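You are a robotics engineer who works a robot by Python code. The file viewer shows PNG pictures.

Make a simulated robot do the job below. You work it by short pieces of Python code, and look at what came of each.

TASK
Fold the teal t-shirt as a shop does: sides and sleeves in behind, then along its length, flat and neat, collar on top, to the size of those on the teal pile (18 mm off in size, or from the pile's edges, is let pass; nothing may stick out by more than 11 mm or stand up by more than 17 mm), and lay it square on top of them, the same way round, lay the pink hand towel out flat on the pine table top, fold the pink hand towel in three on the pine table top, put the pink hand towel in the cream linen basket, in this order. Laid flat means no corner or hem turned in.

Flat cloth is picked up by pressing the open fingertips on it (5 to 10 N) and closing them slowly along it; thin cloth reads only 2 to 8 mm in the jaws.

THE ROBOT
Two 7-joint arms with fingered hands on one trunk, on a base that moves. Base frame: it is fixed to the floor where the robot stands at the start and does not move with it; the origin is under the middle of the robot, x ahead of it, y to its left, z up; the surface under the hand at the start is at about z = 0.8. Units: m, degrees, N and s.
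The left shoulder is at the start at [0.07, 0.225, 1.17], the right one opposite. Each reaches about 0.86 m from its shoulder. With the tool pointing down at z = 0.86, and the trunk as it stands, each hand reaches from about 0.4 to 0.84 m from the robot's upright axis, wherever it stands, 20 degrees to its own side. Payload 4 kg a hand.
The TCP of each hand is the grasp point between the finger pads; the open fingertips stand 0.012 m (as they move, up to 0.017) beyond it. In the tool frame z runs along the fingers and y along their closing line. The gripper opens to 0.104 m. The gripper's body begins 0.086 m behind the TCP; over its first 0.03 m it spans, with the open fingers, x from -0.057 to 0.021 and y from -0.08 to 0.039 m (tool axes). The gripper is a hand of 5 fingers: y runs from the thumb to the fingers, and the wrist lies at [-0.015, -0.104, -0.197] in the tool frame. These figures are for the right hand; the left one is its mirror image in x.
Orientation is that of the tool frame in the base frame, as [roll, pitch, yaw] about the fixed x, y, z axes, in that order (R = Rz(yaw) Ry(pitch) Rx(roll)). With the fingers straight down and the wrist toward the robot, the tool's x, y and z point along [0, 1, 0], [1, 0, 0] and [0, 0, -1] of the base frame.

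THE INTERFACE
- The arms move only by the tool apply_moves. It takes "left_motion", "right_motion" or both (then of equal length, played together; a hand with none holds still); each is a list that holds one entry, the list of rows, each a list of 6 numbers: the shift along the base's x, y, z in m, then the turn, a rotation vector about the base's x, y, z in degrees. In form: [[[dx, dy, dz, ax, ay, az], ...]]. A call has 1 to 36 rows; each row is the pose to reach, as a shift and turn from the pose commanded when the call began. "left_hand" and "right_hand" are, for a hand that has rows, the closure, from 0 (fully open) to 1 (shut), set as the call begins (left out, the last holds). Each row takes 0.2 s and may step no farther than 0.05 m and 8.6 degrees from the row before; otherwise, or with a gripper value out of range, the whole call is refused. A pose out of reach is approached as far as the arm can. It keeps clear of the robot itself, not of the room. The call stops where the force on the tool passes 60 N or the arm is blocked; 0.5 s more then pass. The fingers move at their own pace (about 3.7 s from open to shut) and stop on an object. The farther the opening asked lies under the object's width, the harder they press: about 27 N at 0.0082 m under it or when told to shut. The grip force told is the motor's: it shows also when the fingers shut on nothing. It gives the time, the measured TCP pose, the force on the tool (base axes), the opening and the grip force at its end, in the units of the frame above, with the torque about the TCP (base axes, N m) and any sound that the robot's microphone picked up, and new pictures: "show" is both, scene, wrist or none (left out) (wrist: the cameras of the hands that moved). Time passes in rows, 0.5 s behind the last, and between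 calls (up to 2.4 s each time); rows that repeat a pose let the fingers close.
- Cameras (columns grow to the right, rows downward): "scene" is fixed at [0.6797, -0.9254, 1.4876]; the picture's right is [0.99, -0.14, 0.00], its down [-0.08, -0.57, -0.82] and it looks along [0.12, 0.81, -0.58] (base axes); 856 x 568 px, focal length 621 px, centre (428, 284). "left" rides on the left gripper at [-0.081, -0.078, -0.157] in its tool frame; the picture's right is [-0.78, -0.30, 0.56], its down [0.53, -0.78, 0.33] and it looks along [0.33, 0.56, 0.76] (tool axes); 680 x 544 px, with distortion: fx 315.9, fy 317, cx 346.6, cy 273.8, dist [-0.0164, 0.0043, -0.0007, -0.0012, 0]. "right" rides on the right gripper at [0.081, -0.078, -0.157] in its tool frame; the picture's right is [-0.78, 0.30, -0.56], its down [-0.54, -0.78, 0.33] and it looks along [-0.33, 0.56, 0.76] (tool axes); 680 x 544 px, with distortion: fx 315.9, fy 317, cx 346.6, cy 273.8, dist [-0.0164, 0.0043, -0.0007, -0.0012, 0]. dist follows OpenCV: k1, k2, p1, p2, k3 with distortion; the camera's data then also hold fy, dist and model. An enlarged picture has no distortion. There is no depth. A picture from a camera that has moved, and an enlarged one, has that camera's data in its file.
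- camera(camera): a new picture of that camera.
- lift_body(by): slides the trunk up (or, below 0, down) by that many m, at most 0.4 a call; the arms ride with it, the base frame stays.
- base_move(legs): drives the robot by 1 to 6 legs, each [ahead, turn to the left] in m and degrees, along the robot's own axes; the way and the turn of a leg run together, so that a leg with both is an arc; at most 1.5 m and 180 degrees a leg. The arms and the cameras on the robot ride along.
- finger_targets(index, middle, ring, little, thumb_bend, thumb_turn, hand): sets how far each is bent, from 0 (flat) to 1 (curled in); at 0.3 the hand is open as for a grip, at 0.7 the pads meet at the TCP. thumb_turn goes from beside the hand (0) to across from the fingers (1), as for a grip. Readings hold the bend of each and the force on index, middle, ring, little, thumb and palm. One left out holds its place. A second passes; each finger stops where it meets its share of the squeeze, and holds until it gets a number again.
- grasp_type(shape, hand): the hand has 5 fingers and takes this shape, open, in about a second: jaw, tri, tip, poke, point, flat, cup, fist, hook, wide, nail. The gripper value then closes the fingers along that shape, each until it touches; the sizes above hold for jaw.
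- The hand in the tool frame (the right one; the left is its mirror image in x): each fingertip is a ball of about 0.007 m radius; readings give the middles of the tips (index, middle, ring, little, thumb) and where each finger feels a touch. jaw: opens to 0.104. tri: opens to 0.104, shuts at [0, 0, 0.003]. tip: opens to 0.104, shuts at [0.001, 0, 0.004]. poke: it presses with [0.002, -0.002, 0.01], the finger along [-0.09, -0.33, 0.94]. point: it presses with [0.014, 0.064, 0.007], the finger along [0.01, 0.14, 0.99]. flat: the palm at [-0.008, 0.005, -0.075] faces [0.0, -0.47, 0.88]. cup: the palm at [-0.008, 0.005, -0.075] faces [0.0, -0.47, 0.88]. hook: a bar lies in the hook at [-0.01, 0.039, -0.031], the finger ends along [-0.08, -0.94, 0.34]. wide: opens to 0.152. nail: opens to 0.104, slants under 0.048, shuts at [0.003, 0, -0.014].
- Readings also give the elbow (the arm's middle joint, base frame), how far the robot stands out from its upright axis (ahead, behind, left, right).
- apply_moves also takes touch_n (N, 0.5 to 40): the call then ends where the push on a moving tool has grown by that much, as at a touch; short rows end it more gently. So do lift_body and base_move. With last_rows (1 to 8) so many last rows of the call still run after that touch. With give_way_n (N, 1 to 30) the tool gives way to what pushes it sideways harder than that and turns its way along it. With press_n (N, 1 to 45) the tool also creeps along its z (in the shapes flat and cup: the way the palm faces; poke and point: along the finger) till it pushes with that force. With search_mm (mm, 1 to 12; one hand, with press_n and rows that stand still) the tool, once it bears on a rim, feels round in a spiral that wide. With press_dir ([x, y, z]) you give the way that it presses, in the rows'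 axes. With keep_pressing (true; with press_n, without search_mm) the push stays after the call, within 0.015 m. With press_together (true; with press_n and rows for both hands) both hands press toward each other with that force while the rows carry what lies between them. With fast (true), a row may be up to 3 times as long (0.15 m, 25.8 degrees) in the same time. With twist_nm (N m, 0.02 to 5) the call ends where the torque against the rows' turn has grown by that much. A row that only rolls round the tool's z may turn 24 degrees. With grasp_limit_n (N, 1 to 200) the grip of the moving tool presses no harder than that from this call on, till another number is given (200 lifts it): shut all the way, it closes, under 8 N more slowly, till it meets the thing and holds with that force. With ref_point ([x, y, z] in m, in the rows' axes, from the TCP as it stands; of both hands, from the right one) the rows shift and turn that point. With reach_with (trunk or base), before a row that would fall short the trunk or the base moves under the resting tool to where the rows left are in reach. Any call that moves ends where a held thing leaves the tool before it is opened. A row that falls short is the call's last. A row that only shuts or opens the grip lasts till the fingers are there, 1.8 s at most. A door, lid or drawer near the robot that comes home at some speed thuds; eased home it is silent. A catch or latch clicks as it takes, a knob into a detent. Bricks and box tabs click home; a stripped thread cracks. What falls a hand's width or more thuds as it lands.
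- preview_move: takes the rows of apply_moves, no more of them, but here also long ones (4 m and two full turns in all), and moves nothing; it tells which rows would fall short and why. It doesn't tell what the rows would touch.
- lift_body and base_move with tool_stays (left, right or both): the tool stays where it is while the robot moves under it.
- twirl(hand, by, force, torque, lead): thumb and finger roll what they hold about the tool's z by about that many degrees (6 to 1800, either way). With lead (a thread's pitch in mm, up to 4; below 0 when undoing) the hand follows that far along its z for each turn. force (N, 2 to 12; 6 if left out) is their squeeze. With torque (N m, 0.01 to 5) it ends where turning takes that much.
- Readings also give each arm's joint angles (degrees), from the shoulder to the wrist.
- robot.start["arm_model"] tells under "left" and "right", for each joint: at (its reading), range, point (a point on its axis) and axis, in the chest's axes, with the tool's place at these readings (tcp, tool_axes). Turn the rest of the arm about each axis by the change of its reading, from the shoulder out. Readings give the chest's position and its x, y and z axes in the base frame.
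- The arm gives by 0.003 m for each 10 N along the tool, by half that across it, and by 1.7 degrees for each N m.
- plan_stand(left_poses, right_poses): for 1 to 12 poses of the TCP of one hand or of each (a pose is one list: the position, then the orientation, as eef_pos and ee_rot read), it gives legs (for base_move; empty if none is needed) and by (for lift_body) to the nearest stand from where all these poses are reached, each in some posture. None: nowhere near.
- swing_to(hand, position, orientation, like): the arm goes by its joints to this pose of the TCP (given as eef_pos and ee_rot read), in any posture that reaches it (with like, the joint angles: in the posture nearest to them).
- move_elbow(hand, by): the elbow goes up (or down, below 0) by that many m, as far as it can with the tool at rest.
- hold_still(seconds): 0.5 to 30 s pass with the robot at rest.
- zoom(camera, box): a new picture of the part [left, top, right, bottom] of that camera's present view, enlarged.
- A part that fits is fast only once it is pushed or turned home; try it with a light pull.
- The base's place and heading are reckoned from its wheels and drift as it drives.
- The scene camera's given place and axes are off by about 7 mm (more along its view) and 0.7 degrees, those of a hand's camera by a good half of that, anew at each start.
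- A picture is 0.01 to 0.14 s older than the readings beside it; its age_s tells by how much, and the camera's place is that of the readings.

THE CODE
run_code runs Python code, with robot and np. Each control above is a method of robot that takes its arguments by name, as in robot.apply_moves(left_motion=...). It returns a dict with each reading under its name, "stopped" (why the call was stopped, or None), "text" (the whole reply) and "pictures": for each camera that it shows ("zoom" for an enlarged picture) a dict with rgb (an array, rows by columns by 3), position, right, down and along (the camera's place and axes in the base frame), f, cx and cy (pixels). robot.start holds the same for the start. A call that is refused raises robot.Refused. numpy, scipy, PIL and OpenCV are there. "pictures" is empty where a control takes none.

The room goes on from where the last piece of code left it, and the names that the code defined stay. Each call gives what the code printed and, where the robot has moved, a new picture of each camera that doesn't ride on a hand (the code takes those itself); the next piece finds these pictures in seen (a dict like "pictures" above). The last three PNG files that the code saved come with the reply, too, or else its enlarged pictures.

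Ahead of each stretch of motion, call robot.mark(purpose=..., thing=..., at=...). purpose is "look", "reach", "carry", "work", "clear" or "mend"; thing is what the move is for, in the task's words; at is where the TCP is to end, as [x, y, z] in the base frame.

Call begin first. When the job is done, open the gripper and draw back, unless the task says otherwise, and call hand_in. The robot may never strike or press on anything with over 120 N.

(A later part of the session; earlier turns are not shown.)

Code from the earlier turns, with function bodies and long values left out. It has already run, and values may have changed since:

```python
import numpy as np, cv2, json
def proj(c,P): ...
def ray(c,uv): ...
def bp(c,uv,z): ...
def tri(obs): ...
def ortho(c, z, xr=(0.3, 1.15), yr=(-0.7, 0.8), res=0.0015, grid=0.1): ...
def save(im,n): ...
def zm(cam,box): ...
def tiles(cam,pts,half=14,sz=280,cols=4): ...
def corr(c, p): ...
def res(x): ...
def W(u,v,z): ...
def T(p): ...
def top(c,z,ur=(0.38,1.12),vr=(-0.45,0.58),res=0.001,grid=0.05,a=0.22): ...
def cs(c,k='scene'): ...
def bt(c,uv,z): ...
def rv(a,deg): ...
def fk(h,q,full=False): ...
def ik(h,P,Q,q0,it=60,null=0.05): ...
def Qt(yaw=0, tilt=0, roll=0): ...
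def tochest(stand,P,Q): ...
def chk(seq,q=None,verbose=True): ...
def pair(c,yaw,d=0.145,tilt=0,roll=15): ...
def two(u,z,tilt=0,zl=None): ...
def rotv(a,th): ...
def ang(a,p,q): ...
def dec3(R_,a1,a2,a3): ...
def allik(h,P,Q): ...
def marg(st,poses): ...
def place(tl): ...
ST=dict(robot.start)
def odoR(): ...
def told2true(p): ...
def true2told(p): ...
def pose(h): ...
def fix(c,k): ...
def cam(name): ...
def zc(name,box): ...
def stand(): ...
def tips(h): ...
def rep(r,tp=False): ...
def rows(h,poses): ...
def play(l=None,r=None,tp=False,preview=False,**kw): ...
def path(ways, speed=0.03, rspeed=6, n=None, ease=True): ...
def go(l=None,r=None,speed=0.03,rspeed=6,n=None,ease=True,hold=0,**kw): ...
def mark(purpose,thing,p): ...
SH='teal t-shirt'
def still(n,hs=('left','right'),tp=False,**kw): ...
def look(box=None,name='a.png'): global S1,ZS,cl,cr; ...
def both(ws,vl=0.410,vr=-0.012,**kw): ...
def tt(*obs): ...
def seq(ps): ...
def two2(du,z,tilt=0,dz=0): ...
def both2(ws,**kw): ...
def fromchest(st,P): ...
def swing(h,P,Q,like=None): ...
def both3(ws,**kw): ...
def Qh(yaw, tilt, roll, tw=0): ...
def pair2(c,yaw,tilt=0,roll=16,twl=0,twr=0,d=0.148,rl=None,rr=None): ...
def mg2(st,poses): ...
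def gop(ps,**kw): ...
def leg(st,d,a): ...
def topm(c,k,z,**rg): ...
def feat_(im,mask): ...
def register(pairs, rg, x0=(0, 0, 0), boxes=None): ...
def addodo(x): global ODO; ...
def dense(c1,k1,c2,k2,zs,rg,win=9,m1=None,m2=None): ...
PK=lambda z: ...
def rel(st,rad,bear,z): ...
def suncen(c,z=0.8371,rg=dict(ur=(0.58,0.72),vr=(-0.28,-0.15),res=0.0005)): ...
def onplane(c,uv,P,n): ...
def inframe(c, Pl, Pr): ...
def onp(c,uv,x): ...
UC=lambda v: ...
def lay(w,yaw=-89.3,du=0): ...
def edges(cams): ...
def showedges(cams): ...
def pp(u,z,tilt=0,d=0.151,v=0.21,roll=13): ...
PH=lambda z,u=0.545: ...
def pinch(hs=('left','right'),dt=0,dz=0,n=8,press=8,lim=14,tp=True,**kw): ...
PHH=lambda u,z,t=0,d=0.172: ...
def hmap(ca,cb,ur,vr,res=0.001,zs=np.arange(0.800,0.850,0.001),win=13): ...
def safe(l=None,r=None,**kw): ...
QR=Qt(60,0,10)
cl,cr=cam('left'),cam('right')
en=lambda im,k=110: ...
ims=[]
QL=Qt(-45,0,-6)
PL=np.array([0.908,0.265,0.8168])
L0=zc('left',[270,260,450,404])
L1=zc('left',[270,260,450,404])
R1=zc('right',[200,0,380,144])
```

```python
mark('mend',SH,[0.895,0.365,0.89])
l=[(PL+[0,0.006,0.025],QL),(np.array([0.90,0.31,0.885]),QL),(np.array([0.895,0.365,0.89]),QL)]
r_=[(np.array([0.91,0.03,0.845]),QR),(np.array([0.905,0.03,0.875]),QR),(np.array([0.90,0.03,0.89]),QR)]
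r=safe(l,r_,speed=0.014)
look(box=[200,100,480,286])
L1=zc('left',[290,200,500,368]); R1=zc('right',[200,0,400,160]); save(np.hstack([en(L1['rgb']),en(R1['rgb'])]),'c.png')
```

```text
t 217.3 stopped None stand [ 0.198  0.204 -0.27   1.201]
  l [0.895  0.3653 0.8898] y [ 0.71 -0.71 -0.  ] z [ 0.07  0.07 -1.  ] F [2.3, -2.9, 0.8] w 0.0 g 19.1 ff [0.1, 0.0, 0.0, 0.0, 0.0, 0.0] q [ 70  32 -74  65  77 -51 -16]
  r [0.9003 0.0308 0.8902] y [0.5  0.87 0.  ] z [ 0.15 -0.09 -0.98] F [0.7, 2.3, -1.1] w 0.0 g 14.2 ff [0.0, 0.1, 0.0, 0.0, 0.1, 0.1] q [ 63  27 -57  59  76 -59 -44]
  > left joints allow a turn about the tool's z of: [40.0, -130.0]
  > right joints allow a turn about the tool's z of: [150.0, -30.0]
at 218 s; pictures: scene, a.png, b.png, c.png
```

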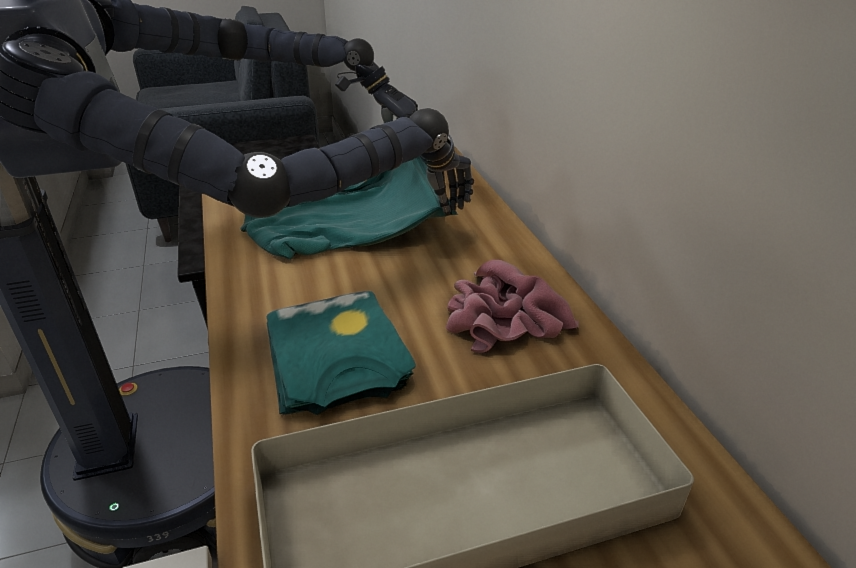

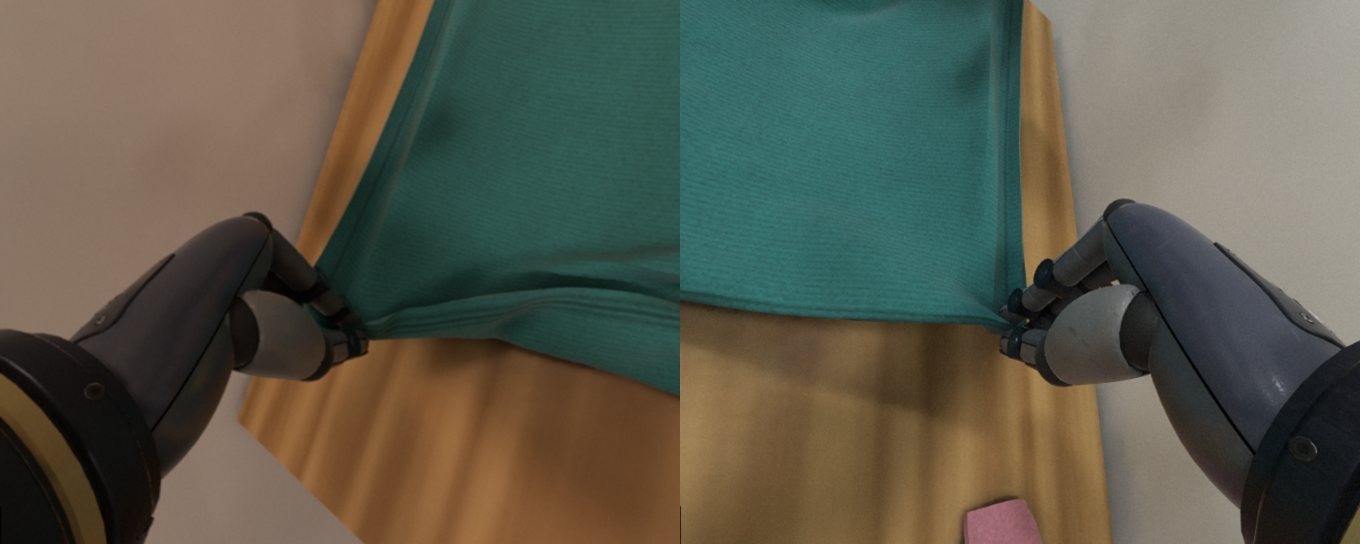

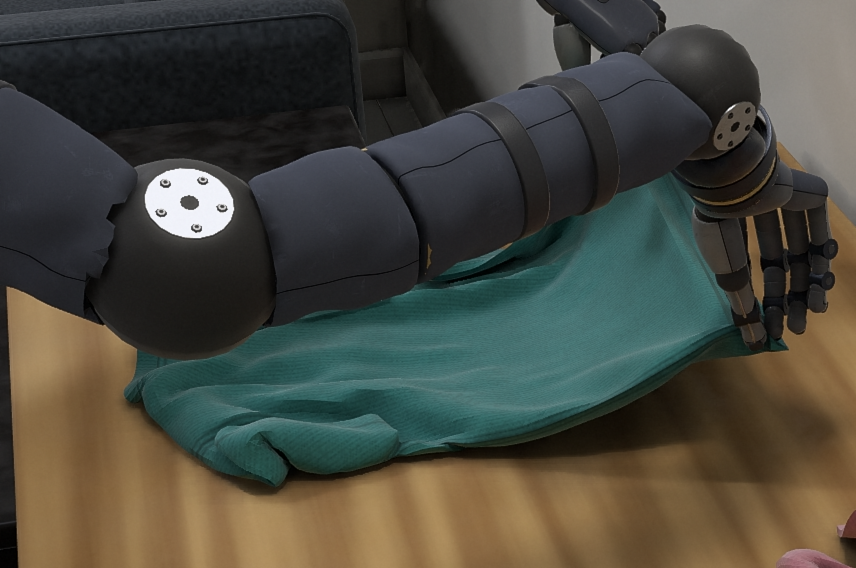

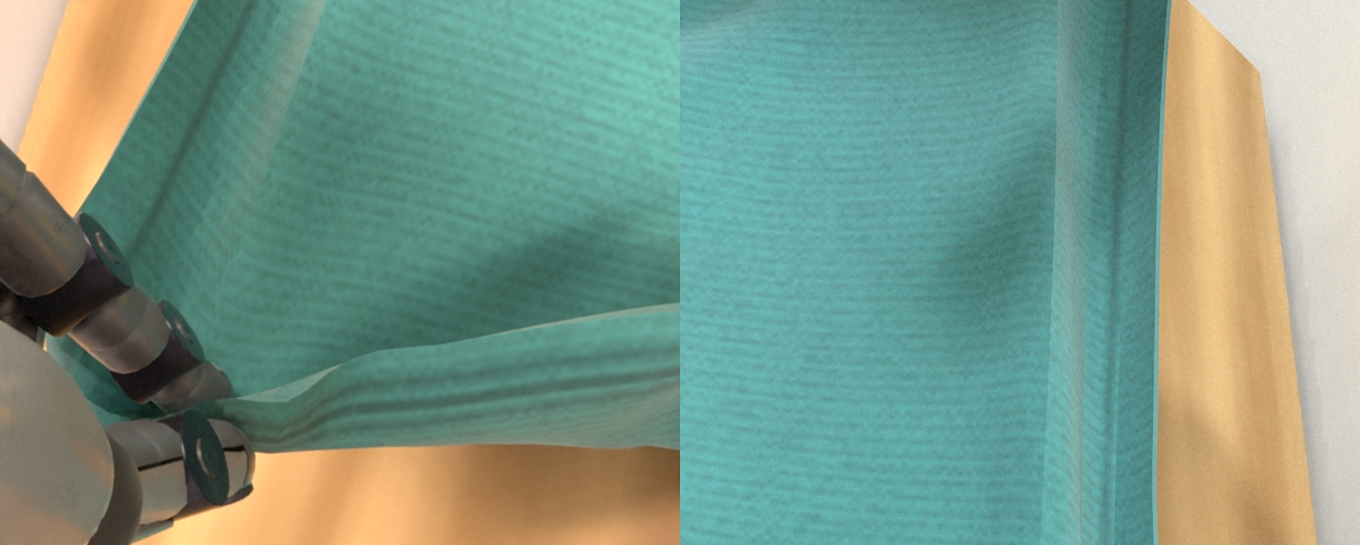

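```python
print(robot.start['arm_model']['left']['slides'])
def HP(u,z,t=0,d=0.33,v=0.198):
    R_=rv([0,1,0],-t)
    return {'left':(np.array([u,v+d/2,z]),R_@QL),'right':(np.array([u,v-d/2,z]),R_@QR)}
st=stand()
for cz in (1.2,1.3):
  for (u,z) in [(0.88,0.93),(0.82,1.02),(0.735,1.12),(0.645,1.19),(0.585,1.225)]:
    print(cz,u,z,[(t,mg2((st[0],st[1],st[2],cz),HP(u,z,t))) for t in (0,15,30,45,60)])
```

```text
[False, False, False, False, False, False, False]
1.2 0.88 0.93 [(0, [58, 54]), (15, [58, 61]), (30, [50, 52]), (45, [47, 49]), (60, [50, 51])]
1.2 0.82 1.02 [(0, [52, 55]), (15, [40, 43]), (30, [31, 34]), (45, [27, 29]), (60, [28, 29])]
1.2 0.735 1.12 [(0, [35, 38]), (15, [23, 26]), (30, [13, 16]), (45, [7, 9]), (60, [5, 6])]
1.2 0.645 1.19 [(0, [23, 26]), (15, [12, 14]), (30, [1, 4]), (45, [-99, -99]), (60, [-99, -99])]
1.2 0.585 1.225 [(0, [18, 20]), (15, [7, 9]), (30, [-99, -99]), (45, [-99, -99]), (60, [-99, -99])]
1.3 0.88 0.93 [(0, [50, 46]), (15, [61, 59]), (30, [61, 63]), (45, [61, 62]), (60, [61, 62])]
1.3 0.82 1.02 [(0, [54, 57]), (15, [43, 46]), (30, [37, 39]), (45, [35, 37]), (60, [39, 40])]
1.3 0.735 1.12 [(0, [31, 34]), (15, [21, 23]), (30, [13, 15]), (45, [10, 12]), (60, [12, 13])]
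1.3 0.645 1.19 [(0, [15, 17]), (15, [4, 6]), (30, [-99, -99]), (45, [-99, -99]), (60, [-99, -99])]
1.3 0.585 1.225 [(0, [6, 8]), (15, [-99, -99]), (30, [-99, -99]), (45, [-99, -99]), (60, [-99, -99])]
at 218 s; pictures: none, as the robot has not moved
```

```python
def sgop(ps,**kw): return safe([p['left'] for p in ps],[p['right'] for p in ps],**kw)
mark('mend',SH,[0.645,0.363,1.19])
r=sgop([HP(0.88,0.935),HP(0.82,1.02),HP(0.735,1.12),HP(0.645,1.19)],speed=0.028)
look(box=[150,0,470,290])
```

```text
t 222.0 stopped None stand [ 0.198  0.204 -0.27   1.199]
  l [0.6444 0.3637 1.1901] y [ 0.71 -0.71  0.  ] z [ 0.08  0.08 -0.99] F [2.6, -1.1, 0.6] w 0.0 g 20.6 ff [0.0, 0.0, 0.1, 0.0, 0.0, 0.1] q [ 98  55 -60 121  93 -87  22]
  r [0.6439 0.0325 1.1896] y [ 0.51  0.86 -0.  ] z [ 0.14 -0.08 -0.99] F [0.3, 1.5, -1.3] w 0.0 g 14.4 ff [0.0, 0.0, 0.0, 0.0, 0.0, 0.0] q [ 84  51 -43 118  94 -93   4]
  > left joints allow a turn about the tool's z of: [180.0, -170.0]
  > right joints allow a turn about the tool's z of: [190.0, -170.0]
at 223 s; pictures: scene, a.png, b.png
```

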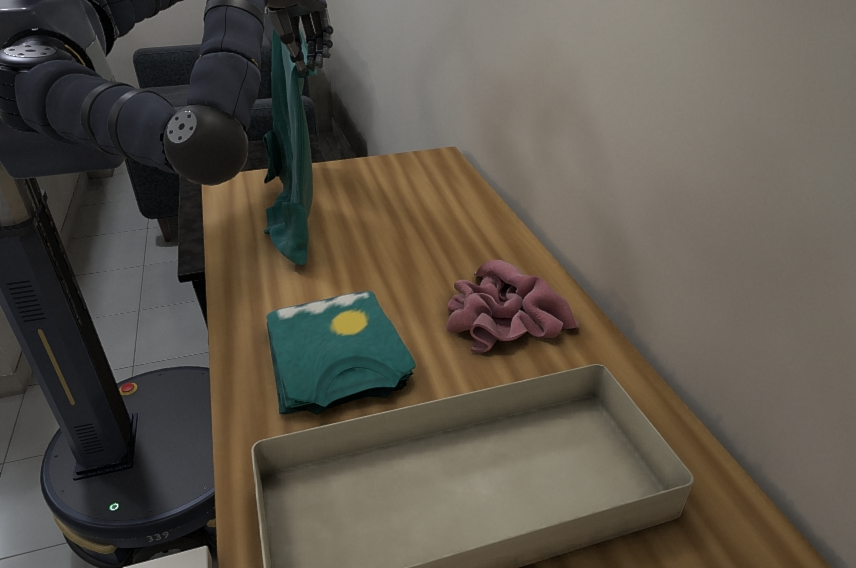

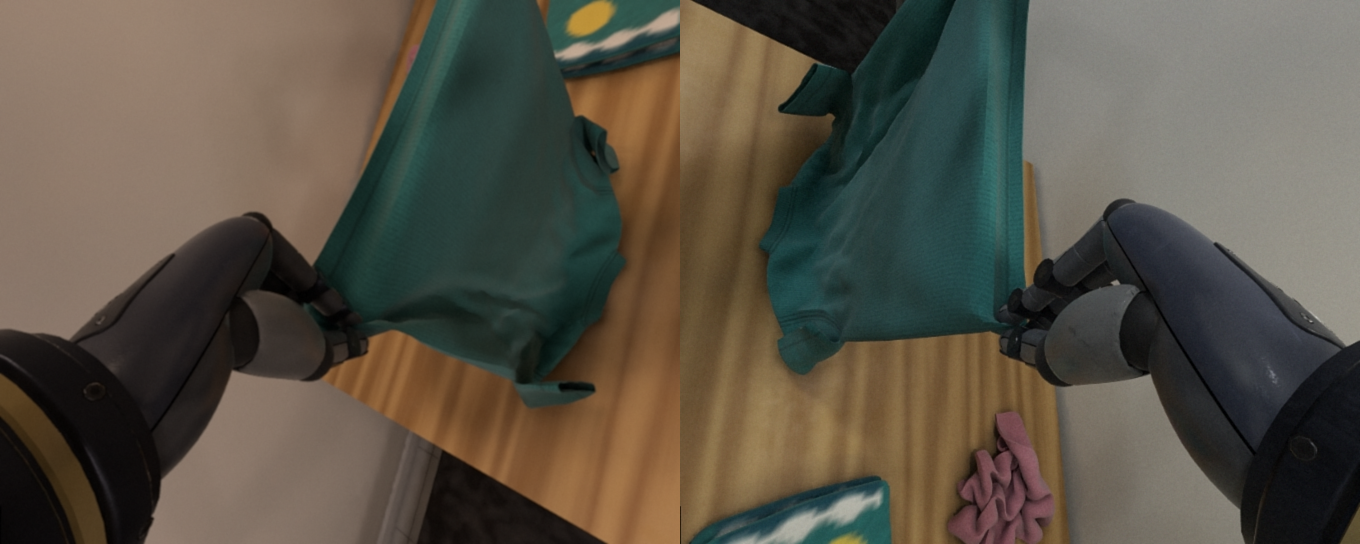

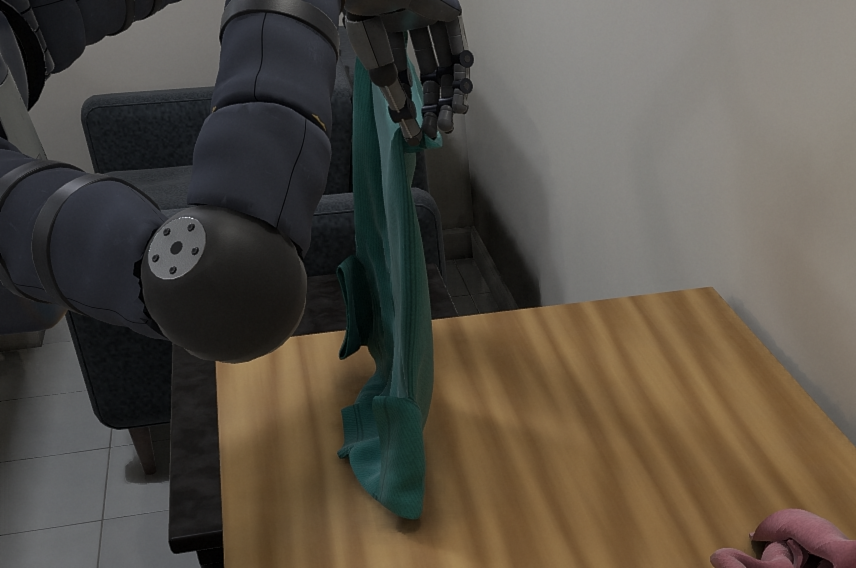

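```python
save(np.hstack([top(cl,0.805,ur=(0.40,0.80),vr=(-0.1,0.5),res=0.0009),top(cr,0.805,ur=(0.40,0.80),vr=(-0.1,0.5),res=0.0009)]),'a.png')
L1=zc('left',[430,90,680,430]); R1=zc('right',[40,40,290,400]); save(np.hstack([en(L1['rgb']),en(R1['rgb'])]),'b.png')
st=stand()
for cz in (1.1,1.2,1.3):
  for (u,z) in [(0.58,1.27),(0.52,1.27),(0.49,1.26),(0.50,1.22),(0.55,1.18)]:
    print(cz,u,z,[(t,mg2((st[0],st[1],st[2],cz),HP(u,z,t))) for t in (0,-15,-30)])
```

```text
1.1 0.58 1.27 [(0, [24, 25]), (-15, [20, 22]), (-30, [15, 15])]
1.1 0.52 1.27 [(0, [21, 23]), (-15, [19, 20]), (-30, [15, 14])]
1.1 0.49 1.26 [(0, [22, 24]), (-15, [18, 21]), (-30, [14, 15])]
1.1 0.5 1.22 [(0, [23, 25]), (-15, [21, 24]), (-30, [18, 18])]
1.1 0.55 1.18 [(0, [22, 23]), (-15, [28, 28]), (-30, [24, 23])]
1.2 0.58 1.27 [(0, [24, 26]), (-15, [29, 32]), (-30, [25, 24])]
1.2 0.52 1.27 [(0, [16, 18]), (-15, [25, 26]), (-30, [23, 23])]
1.2 0.49 1.26 [(0, [11, 13]), (-15, [20, 21]), (-30, [24, 22])]
1.2 0.5 1.22 [(0, [6, 7]), (-15, [15, 16]), (-30, [23, 24])]
1.2 0.55 1.18 [(0, [7, 8]), (-15, [17, 18]), (-30, [26, 28])]
1.3 0.58 1.27 [(0, [10, 12]), (-15, [21, 22]), (-30, [31, 33])]
1.3 0.52 1.27 [(0, [1, 3]), (-15, [11, 12]), (-30, [20, 21])]
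1.3 0.49 1.26 [(0, [-99, -99]), (-15, [5, 6]), (-30, [13, 15])]
1.3 0.5 1.22 [(0, [-99, -99]), (-15, [2, 3]), (-30, [11, 13])]
1.3 0.55 1.18 [(0, [-99, -99]), (-15, [7, 9]), (-30, [18, 20])]
at 224 s; pictures: a.png, b.png
```

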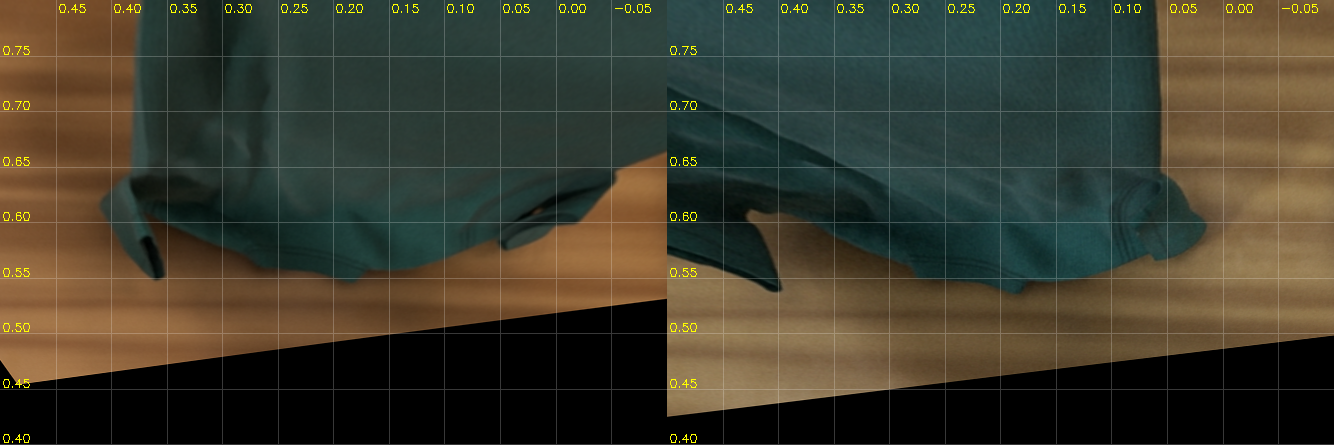

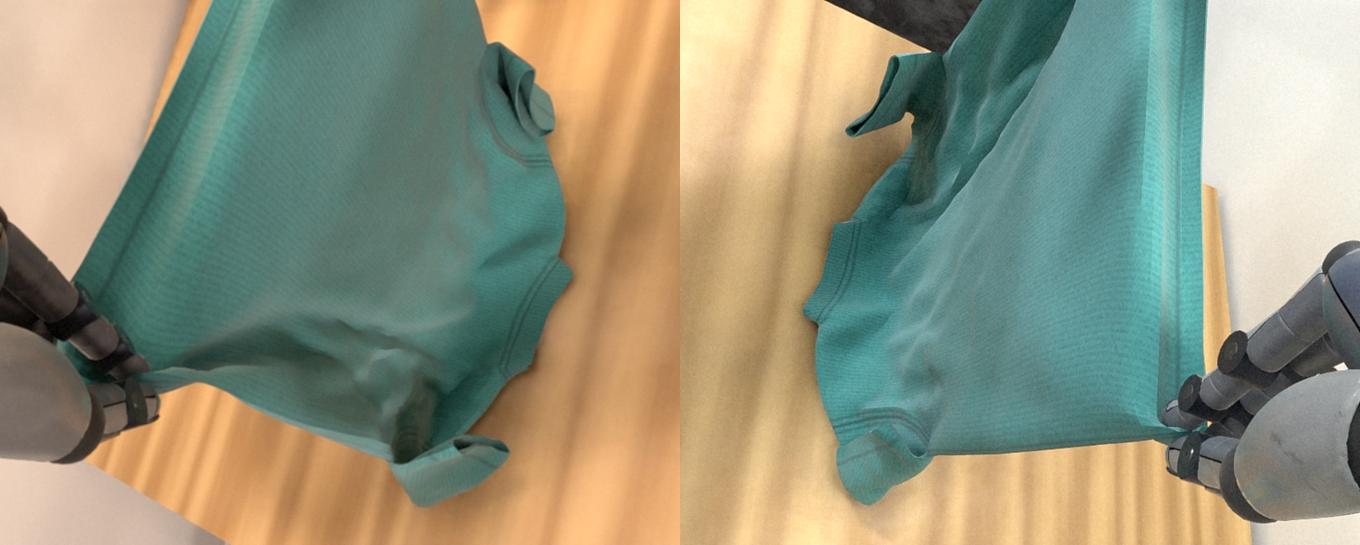

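```python
def HP(u,z,t=0,d=0.328,v=0.203,dl=(0,0)):
    R_=rv([0,1,0],-t)
    return {'left':(np.array([u+dl[0],v+d/2,z+dl[1]]),R_@QL),'right':(np.array([u,v-d/2,z]),R_@QR)}
mark('mend',SH,[0.505,0.367,1.26])
r=sgop([HP(0.615,1.25,-4,dl=(0,-0.015)),HP(0.56,1.285,-10,dl=(0,-0.022)),HP(0.505,1.285,-15,dl=(0,-0.022))],speed=0.02)
look(box=[150,0,470,290])
```

```text
t 227.0 stopped None stand [ 0.198  0.204 -0.27   1.202]
  l [0.5057 0.3663 1.2629] y [ 0.68 -0.71 -0.18] z [-0.19  0.07 -0.98] F [2.6, 0.3, 2.3] w 0.0 g 19.7 ff [0.0, 0.0, 0.0, 0.0, 0.1, 0.1] q [ 110   54  -52  122  122 -101   38]
  r [0.5061 0.0385 1.2848] y [ 0.48  0.87 -0.13] z [-0.11 -0.09 -0.99] F [0.0, 1.0, -0.7] w 0.0 g 14.5 ff [0.1, 0.0, 0.1, 0.0, 0.0, 0.0] q [ 107   50  -46  117  124 -103   24]
  > left joints allow a turn about the tool's z of: [110.0, -150.0]
  > right joints allow a turn about the tool's z of: [140.0, -90.0]
at 228 s; pictures: scene, a.png, b.png
```

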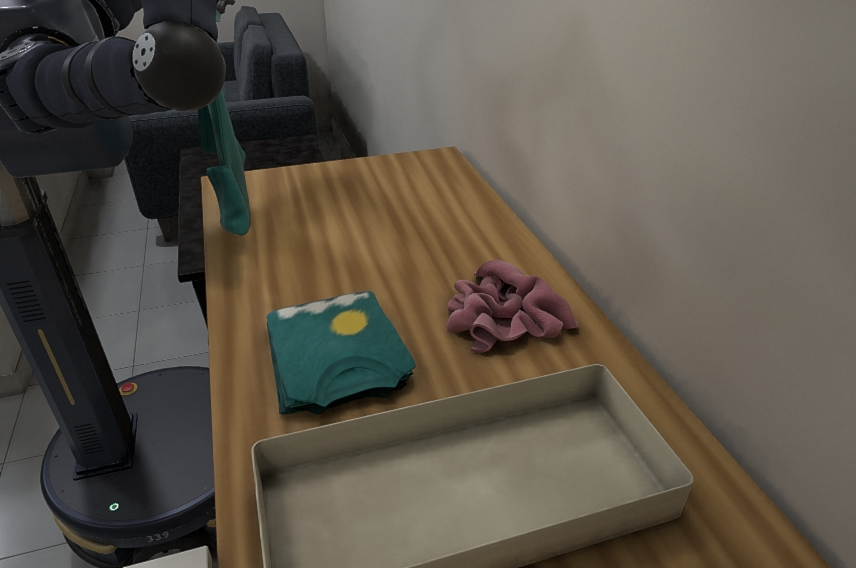

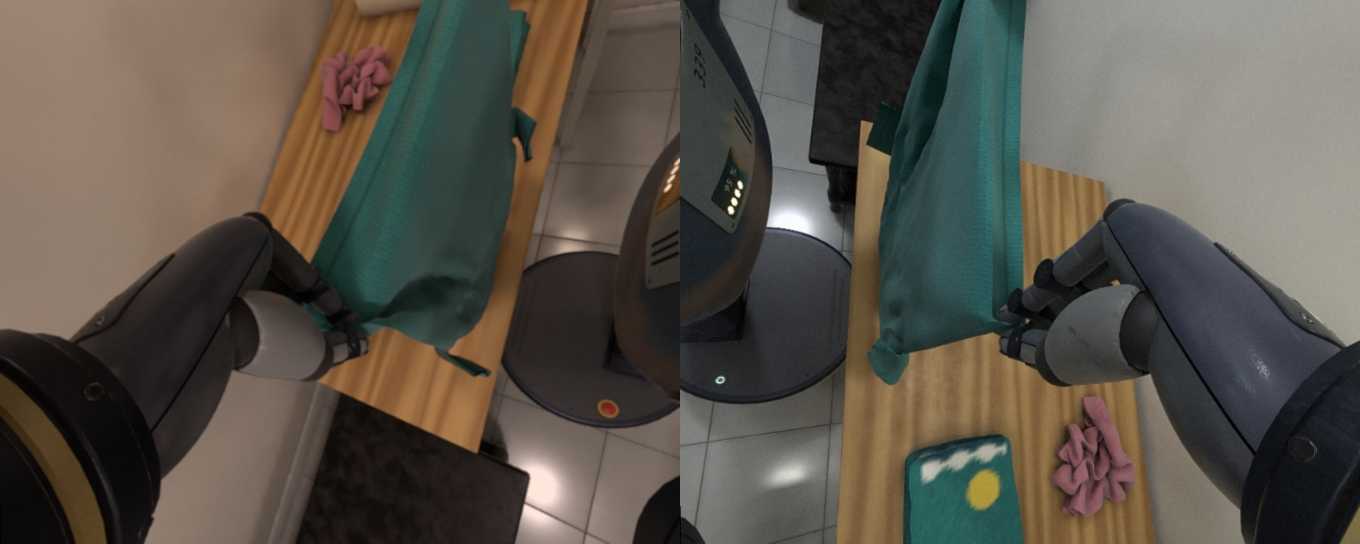

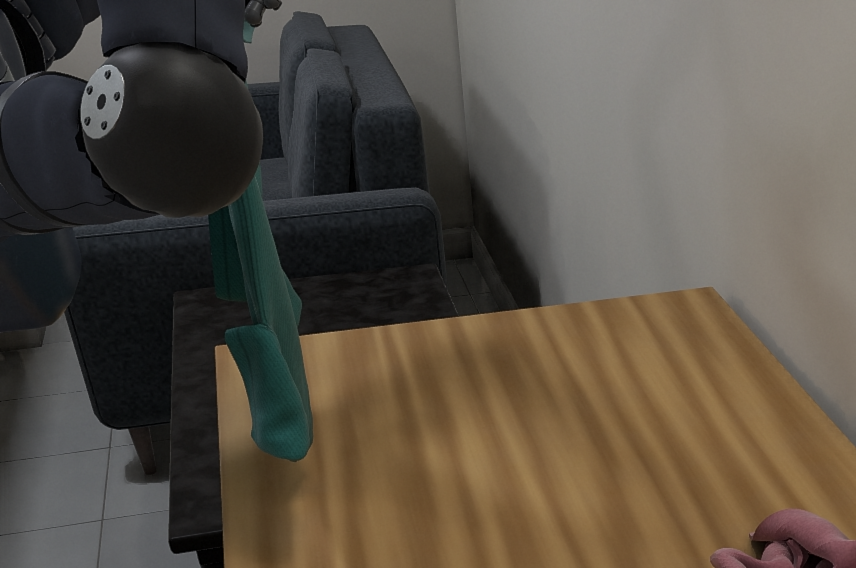

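```python
ZS=zc('scene',[160,130,320,250]); R1=zc('right',[150,300,270,396]); L1=zc('left',[470,80,590,176])
save(en(ZS['rgb']),'a.png'); save(np.hstack([en(L1['rgb']),en(R1['rgb'])]),'b.png')
```

```text
at 229 s; pictures: a.png, b.png
```

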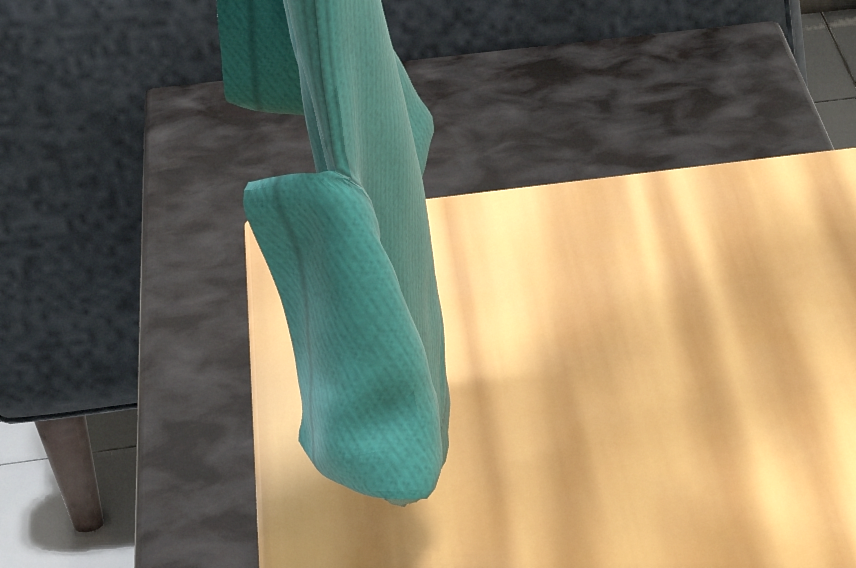

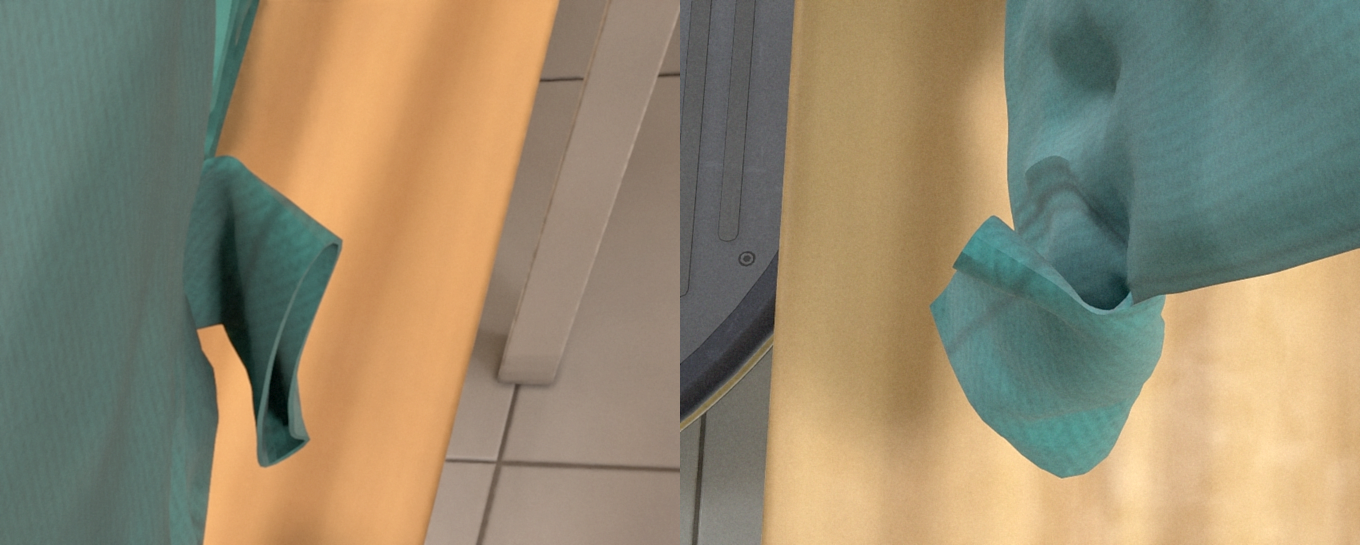

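```python
mark('mend',SH,[0.88,0.367,0.865])
r=sgop([HP(0.515,1.25,-14,dl=(0,-0.022)),HP(0.555,1.20,-10,dl=(-0.003,-0.02)),HP(0.63,1.135,-4,dl=(-0.006,-0.017)),HP(0.72,1.05,0,dl=(-0.009,-0.014)),HP(0.82,0.955,0,dl=(-0.012,-0.011)),HP(0.895,0.875,0,dl=(-0.016,-0.008))],speed=0.022)
look(box=[170,100,490,312])
save(top(ZS,0.806,ur=(0.40,1.08),vr=(-0.15,0.55),res=0.0008),'c.png')
```

```text
t 235.5 stopped None stand [ 0.198  0.204 -0.27   1.201]
  l [0.8788 0.3663 0.8671] y [ 0.71 -0.71 -0.  ] z [ 0.07  0.08 -0.99] F [2.5, -1.5, 2.5] w 0.0 g 19.6 ff [0.0, 0.1, 0.0, 0.0, 0.0, 0.0] q [ 67  34 -74  70  74 -48 -14]
  r [0.8941 0.0393 0.8755] y [ 0.5   0.87 -0.  ] z [ 0.15 -0.09 -0.99] F [-0.4, 0.2, -0.5] w 0.0 g 14.0 ff [0.1, 0.0, 0.0, 0.0, 0.0, 0.0] q [ 65  28 -64  60  80 -55 -42]
  > left joints allow a turn about the tool's z of: [50.0, -140.0]
  > right joints allow a turn about the tool's z of: [150.0, -30.0]
at 236 s; pictures: scene, a.png, b.png, c.png
```

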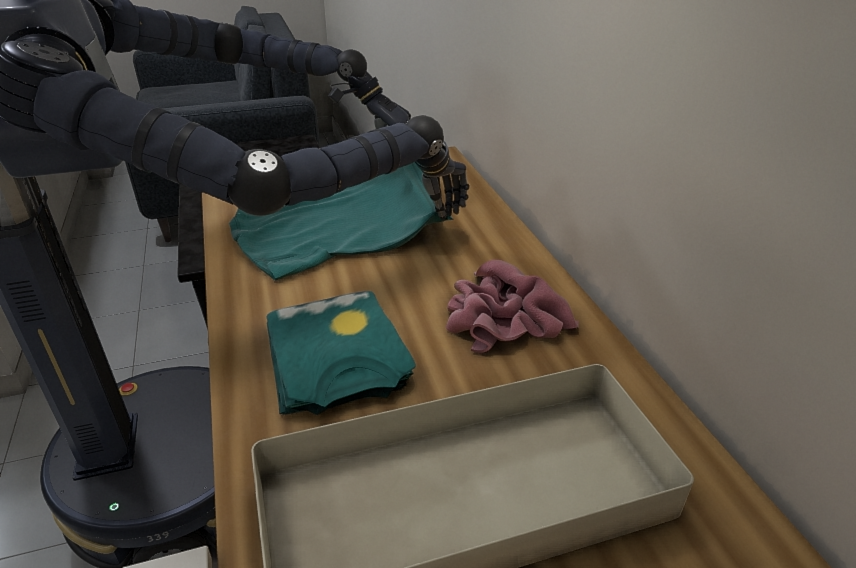

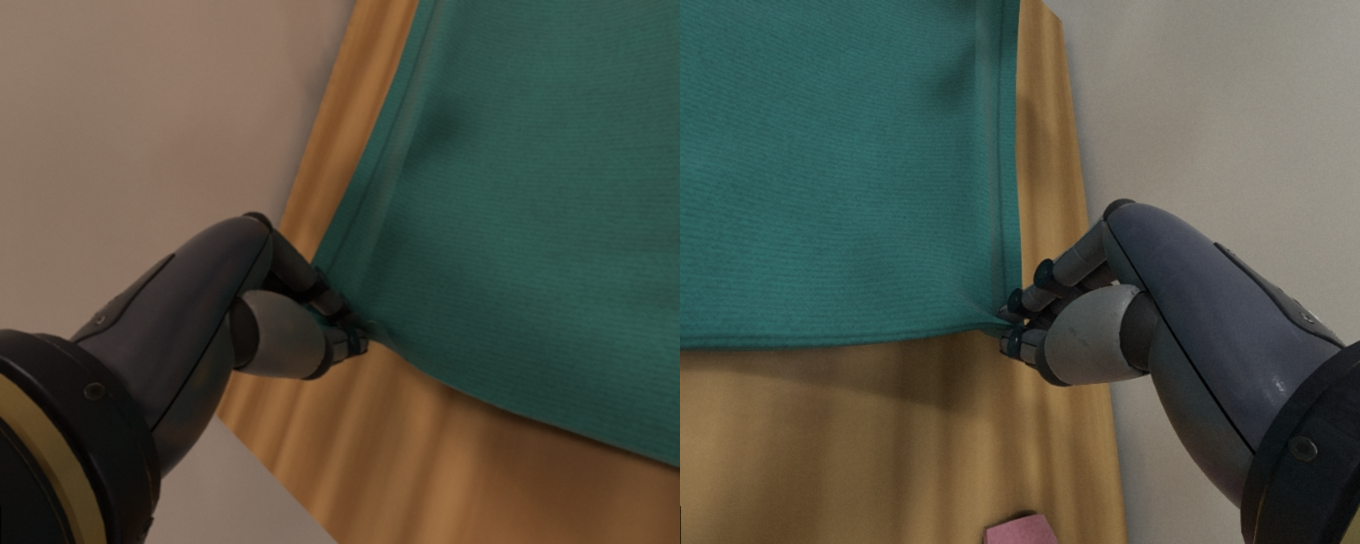

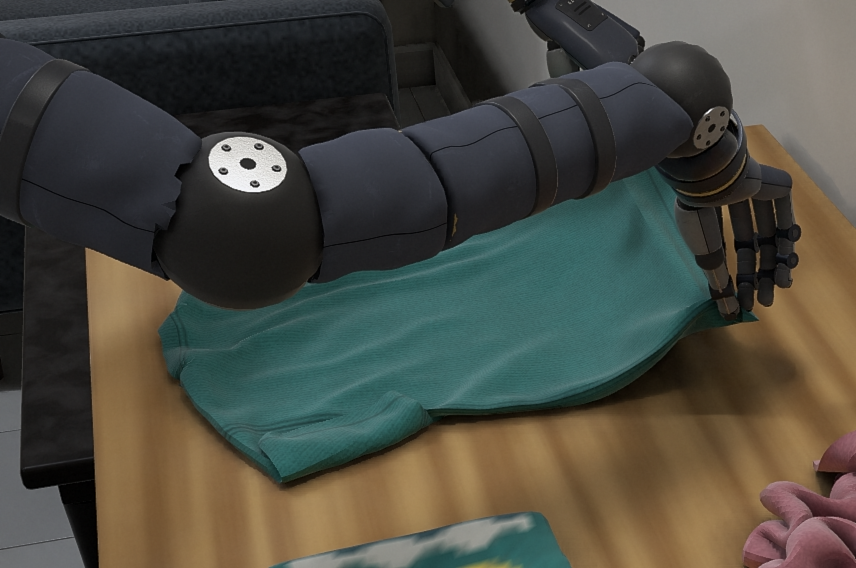

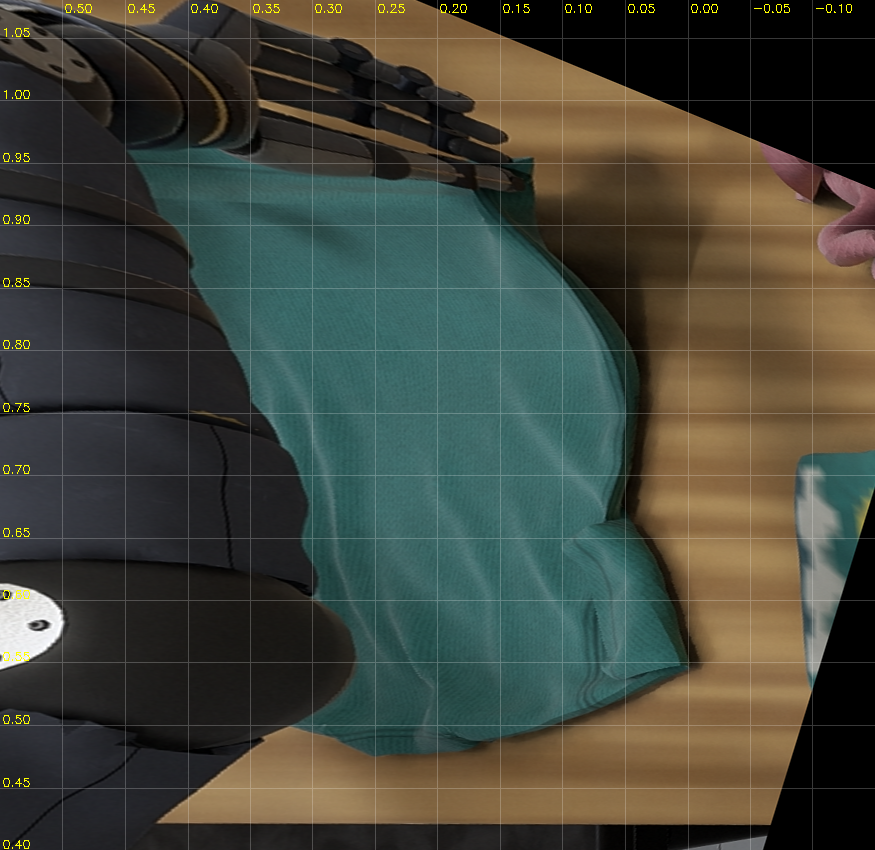

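```python
mark('mend',SH,[0.918,0.372,0.822])
l=[(np.array([0.903,0.369,0.84]),QL),(np.array([0.918,0.372,0.822]),QL)]
r_=[(np.array([0.921,0.037,0.845]),QR),(np.array([0.938,0.036,0.824]),QR)]
r=safe(l,r_,speed=0.014)
look(box=[170,100,490,312])
save(np.hstack([top(cl,0.806,ur=(0.65,1.05),vr=(-0.05,0.45),res=0.0008),top(cr,0.806,ur=(0.65,1.05),vr=(-0.05,0.45),res=0.0008)]),'c.png')
```

```text
t 238.0 stopped None stand [ 0.198  0.204 -0.27   1.201]
  l [0.918  0.3723 0.8217] y [ 0.71 -0.71 -0.  ] z [ 0.07  0.07 -0.99] F [0.9, -1.8, 3.2] w 0.0 g 19.8 ff [0.0, 0.1, 0.0, 0.1, 0.0, 0.1] q [ 65  24 -72  49  80 -45 -30]
  r [0.9383 0.0363 0.8236] y [0.5  0.86 0.  ] z [ 0.16 -0.09 -0.98] F [-0.3, 1.7, -0.3] w 0.0 g 14.2 ff [0.0, 0.1, 0.0, 0.1, 0.1, 0.0] q [ 66  14 -60  30  86 -51 -63]
  > left joints allow a turn about the tool's z of: [20.0, -110.0]
  > right joints allow a turn about the tool's z of: [120.0, 0.0]
at 238 s; pictures: scene, a.png, b.png, c.png
```

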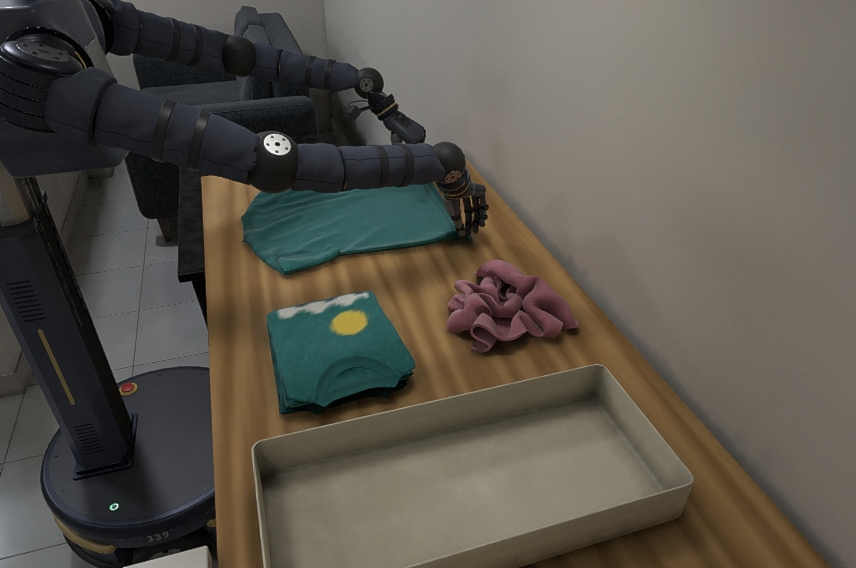

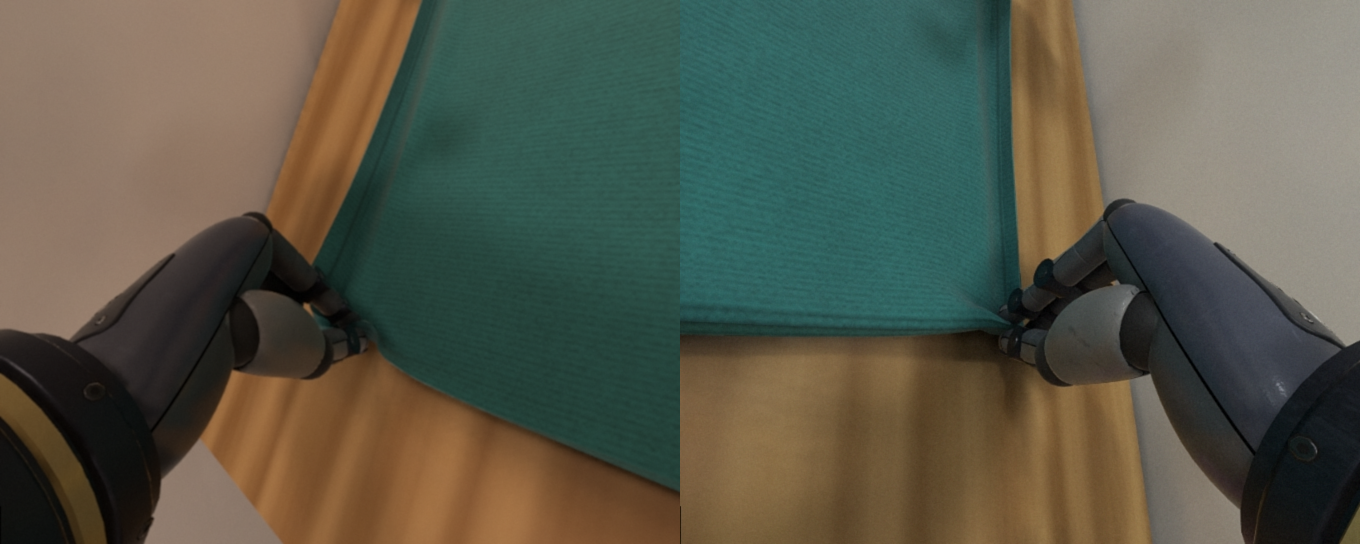

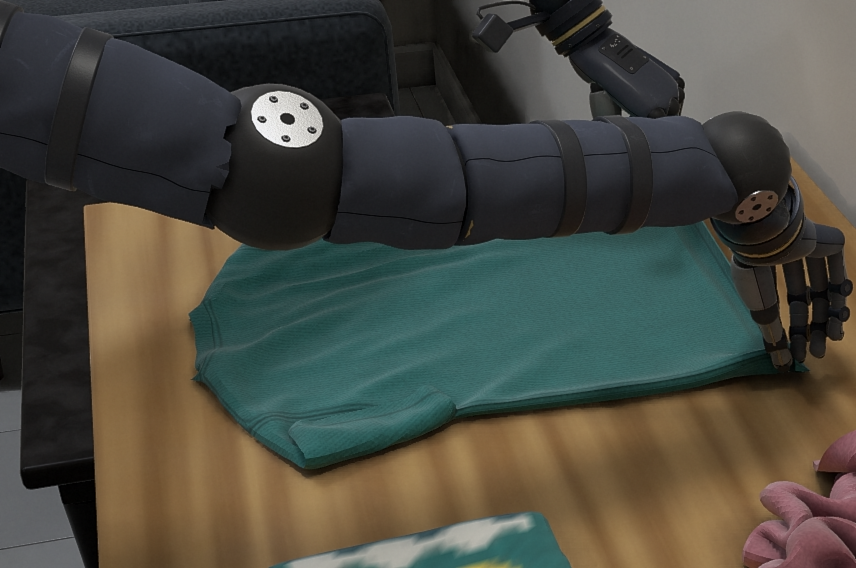

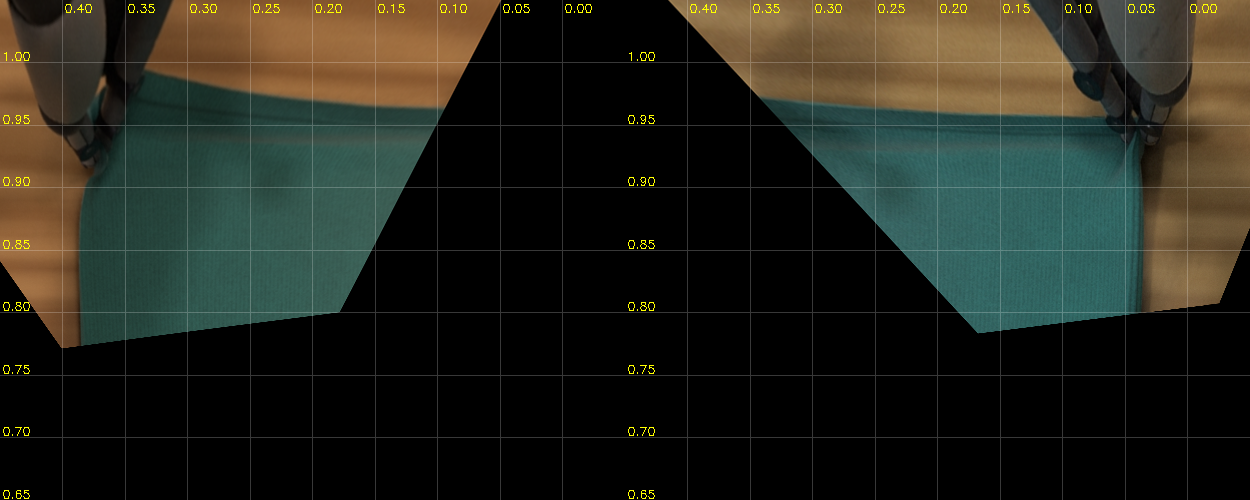

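```python
mark('clear',SH,[0.86,0.37,0.96])
PLc,PRc=pose('left')[0],pose('right')[0]
r=safe([(PLc+[0,0.004,0.002],QL)],[(PRc+[0,-0.004,0.002],QR)],n=6,ease=False,left_hand=0.62,right_hand=0.62)
l=[(PLc+[0,0.008,0.04],QL),(np.array([0.89,0.37,0.92]),QL),(np.array([0.86,0.35,0.97]),Qt(-45,0,0))]
r_=[(PRc+[0,-0.008,0.04],QR),(np.array([0.84,0.0,0.94]),QR),(np.array([0.66,-0.03,0.98]),Qt(75,0,0))]
r=safe(l,r_,speed=0.03)
look(box=[170,100,490,312])
save(np.hstack([top(cl,0.805,ur=(0.42,1.05),vr=(-0.05,0.50),res=0.0009),top(cr,0.805,ur=(0.42,1.05),vr=(-0.05,0.50),res=0.0009)]),'c.png')
```

```text
t 239.9 stopped None stand [ 0.198  0.204 -0.27   1.202]
  l [0.9174 0.3767 0.8238] y [ 0.71 -0.71  0.01] z [ 0.08  0.07 -0.99] F [3.1, -1.6, 2.3] w 0.0409 g 0.1 ff [0.0, 0.1, 0.1, 0.1, 0.0, 0.1] q [ 66  25 -73  50  81 -44 -29]
  r [0.9388 0.0322 0.8257] y [ 0.5   0.87 -0.  ] z [ 0.15 -0.09 -0.99] F [1.2, -0.3, 0.1] w 0.0398 g 0.0 ff [0.1, 0.1, 0.0, 0.0, 0.0, 0.0] q [ 67  14 -60  28  86 -52 -65]
  > left joints allow a turn about the tool's z of: [20.0, -110.0]
  > right joints allow a turn about the tool's z of: [120.0, 0.0]
t 243.1 stopped None stand [ 0.198  0.204 -0.27   1.202]
  l [0.8606 0.3498 0.97  ] y [ 0.71 -0.71 -0.  ] z [-0.  0. -1.] F [1.0, 0.6, -0.3] w 0.0406 g 0.0 ff [0.1, 0.0, 0.0, 0.0, 0.1, 0.1] q [ 76  36 -72  76  81 -60  -9]
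  r [ 0.6599 -0.0302  0.9802] y [0.27 0.96 0.  ] z [ 0.  0. -1.] F [0.8, 0.8, -1.0] w 0.0398 g 0.1 ff [0.0, 0.1, 0.0, 0.0, 0.1, 0.1] q [ 60  66 -57 111 102 -68 -37]
  > left joints allow a turn about the tool's z of: [60.0, -150.0]
  > right joints allow a turn about the tool's z of: [180.0, -160.0]
at 243 s; pictures: scene, a.png, b.png, c.png
```

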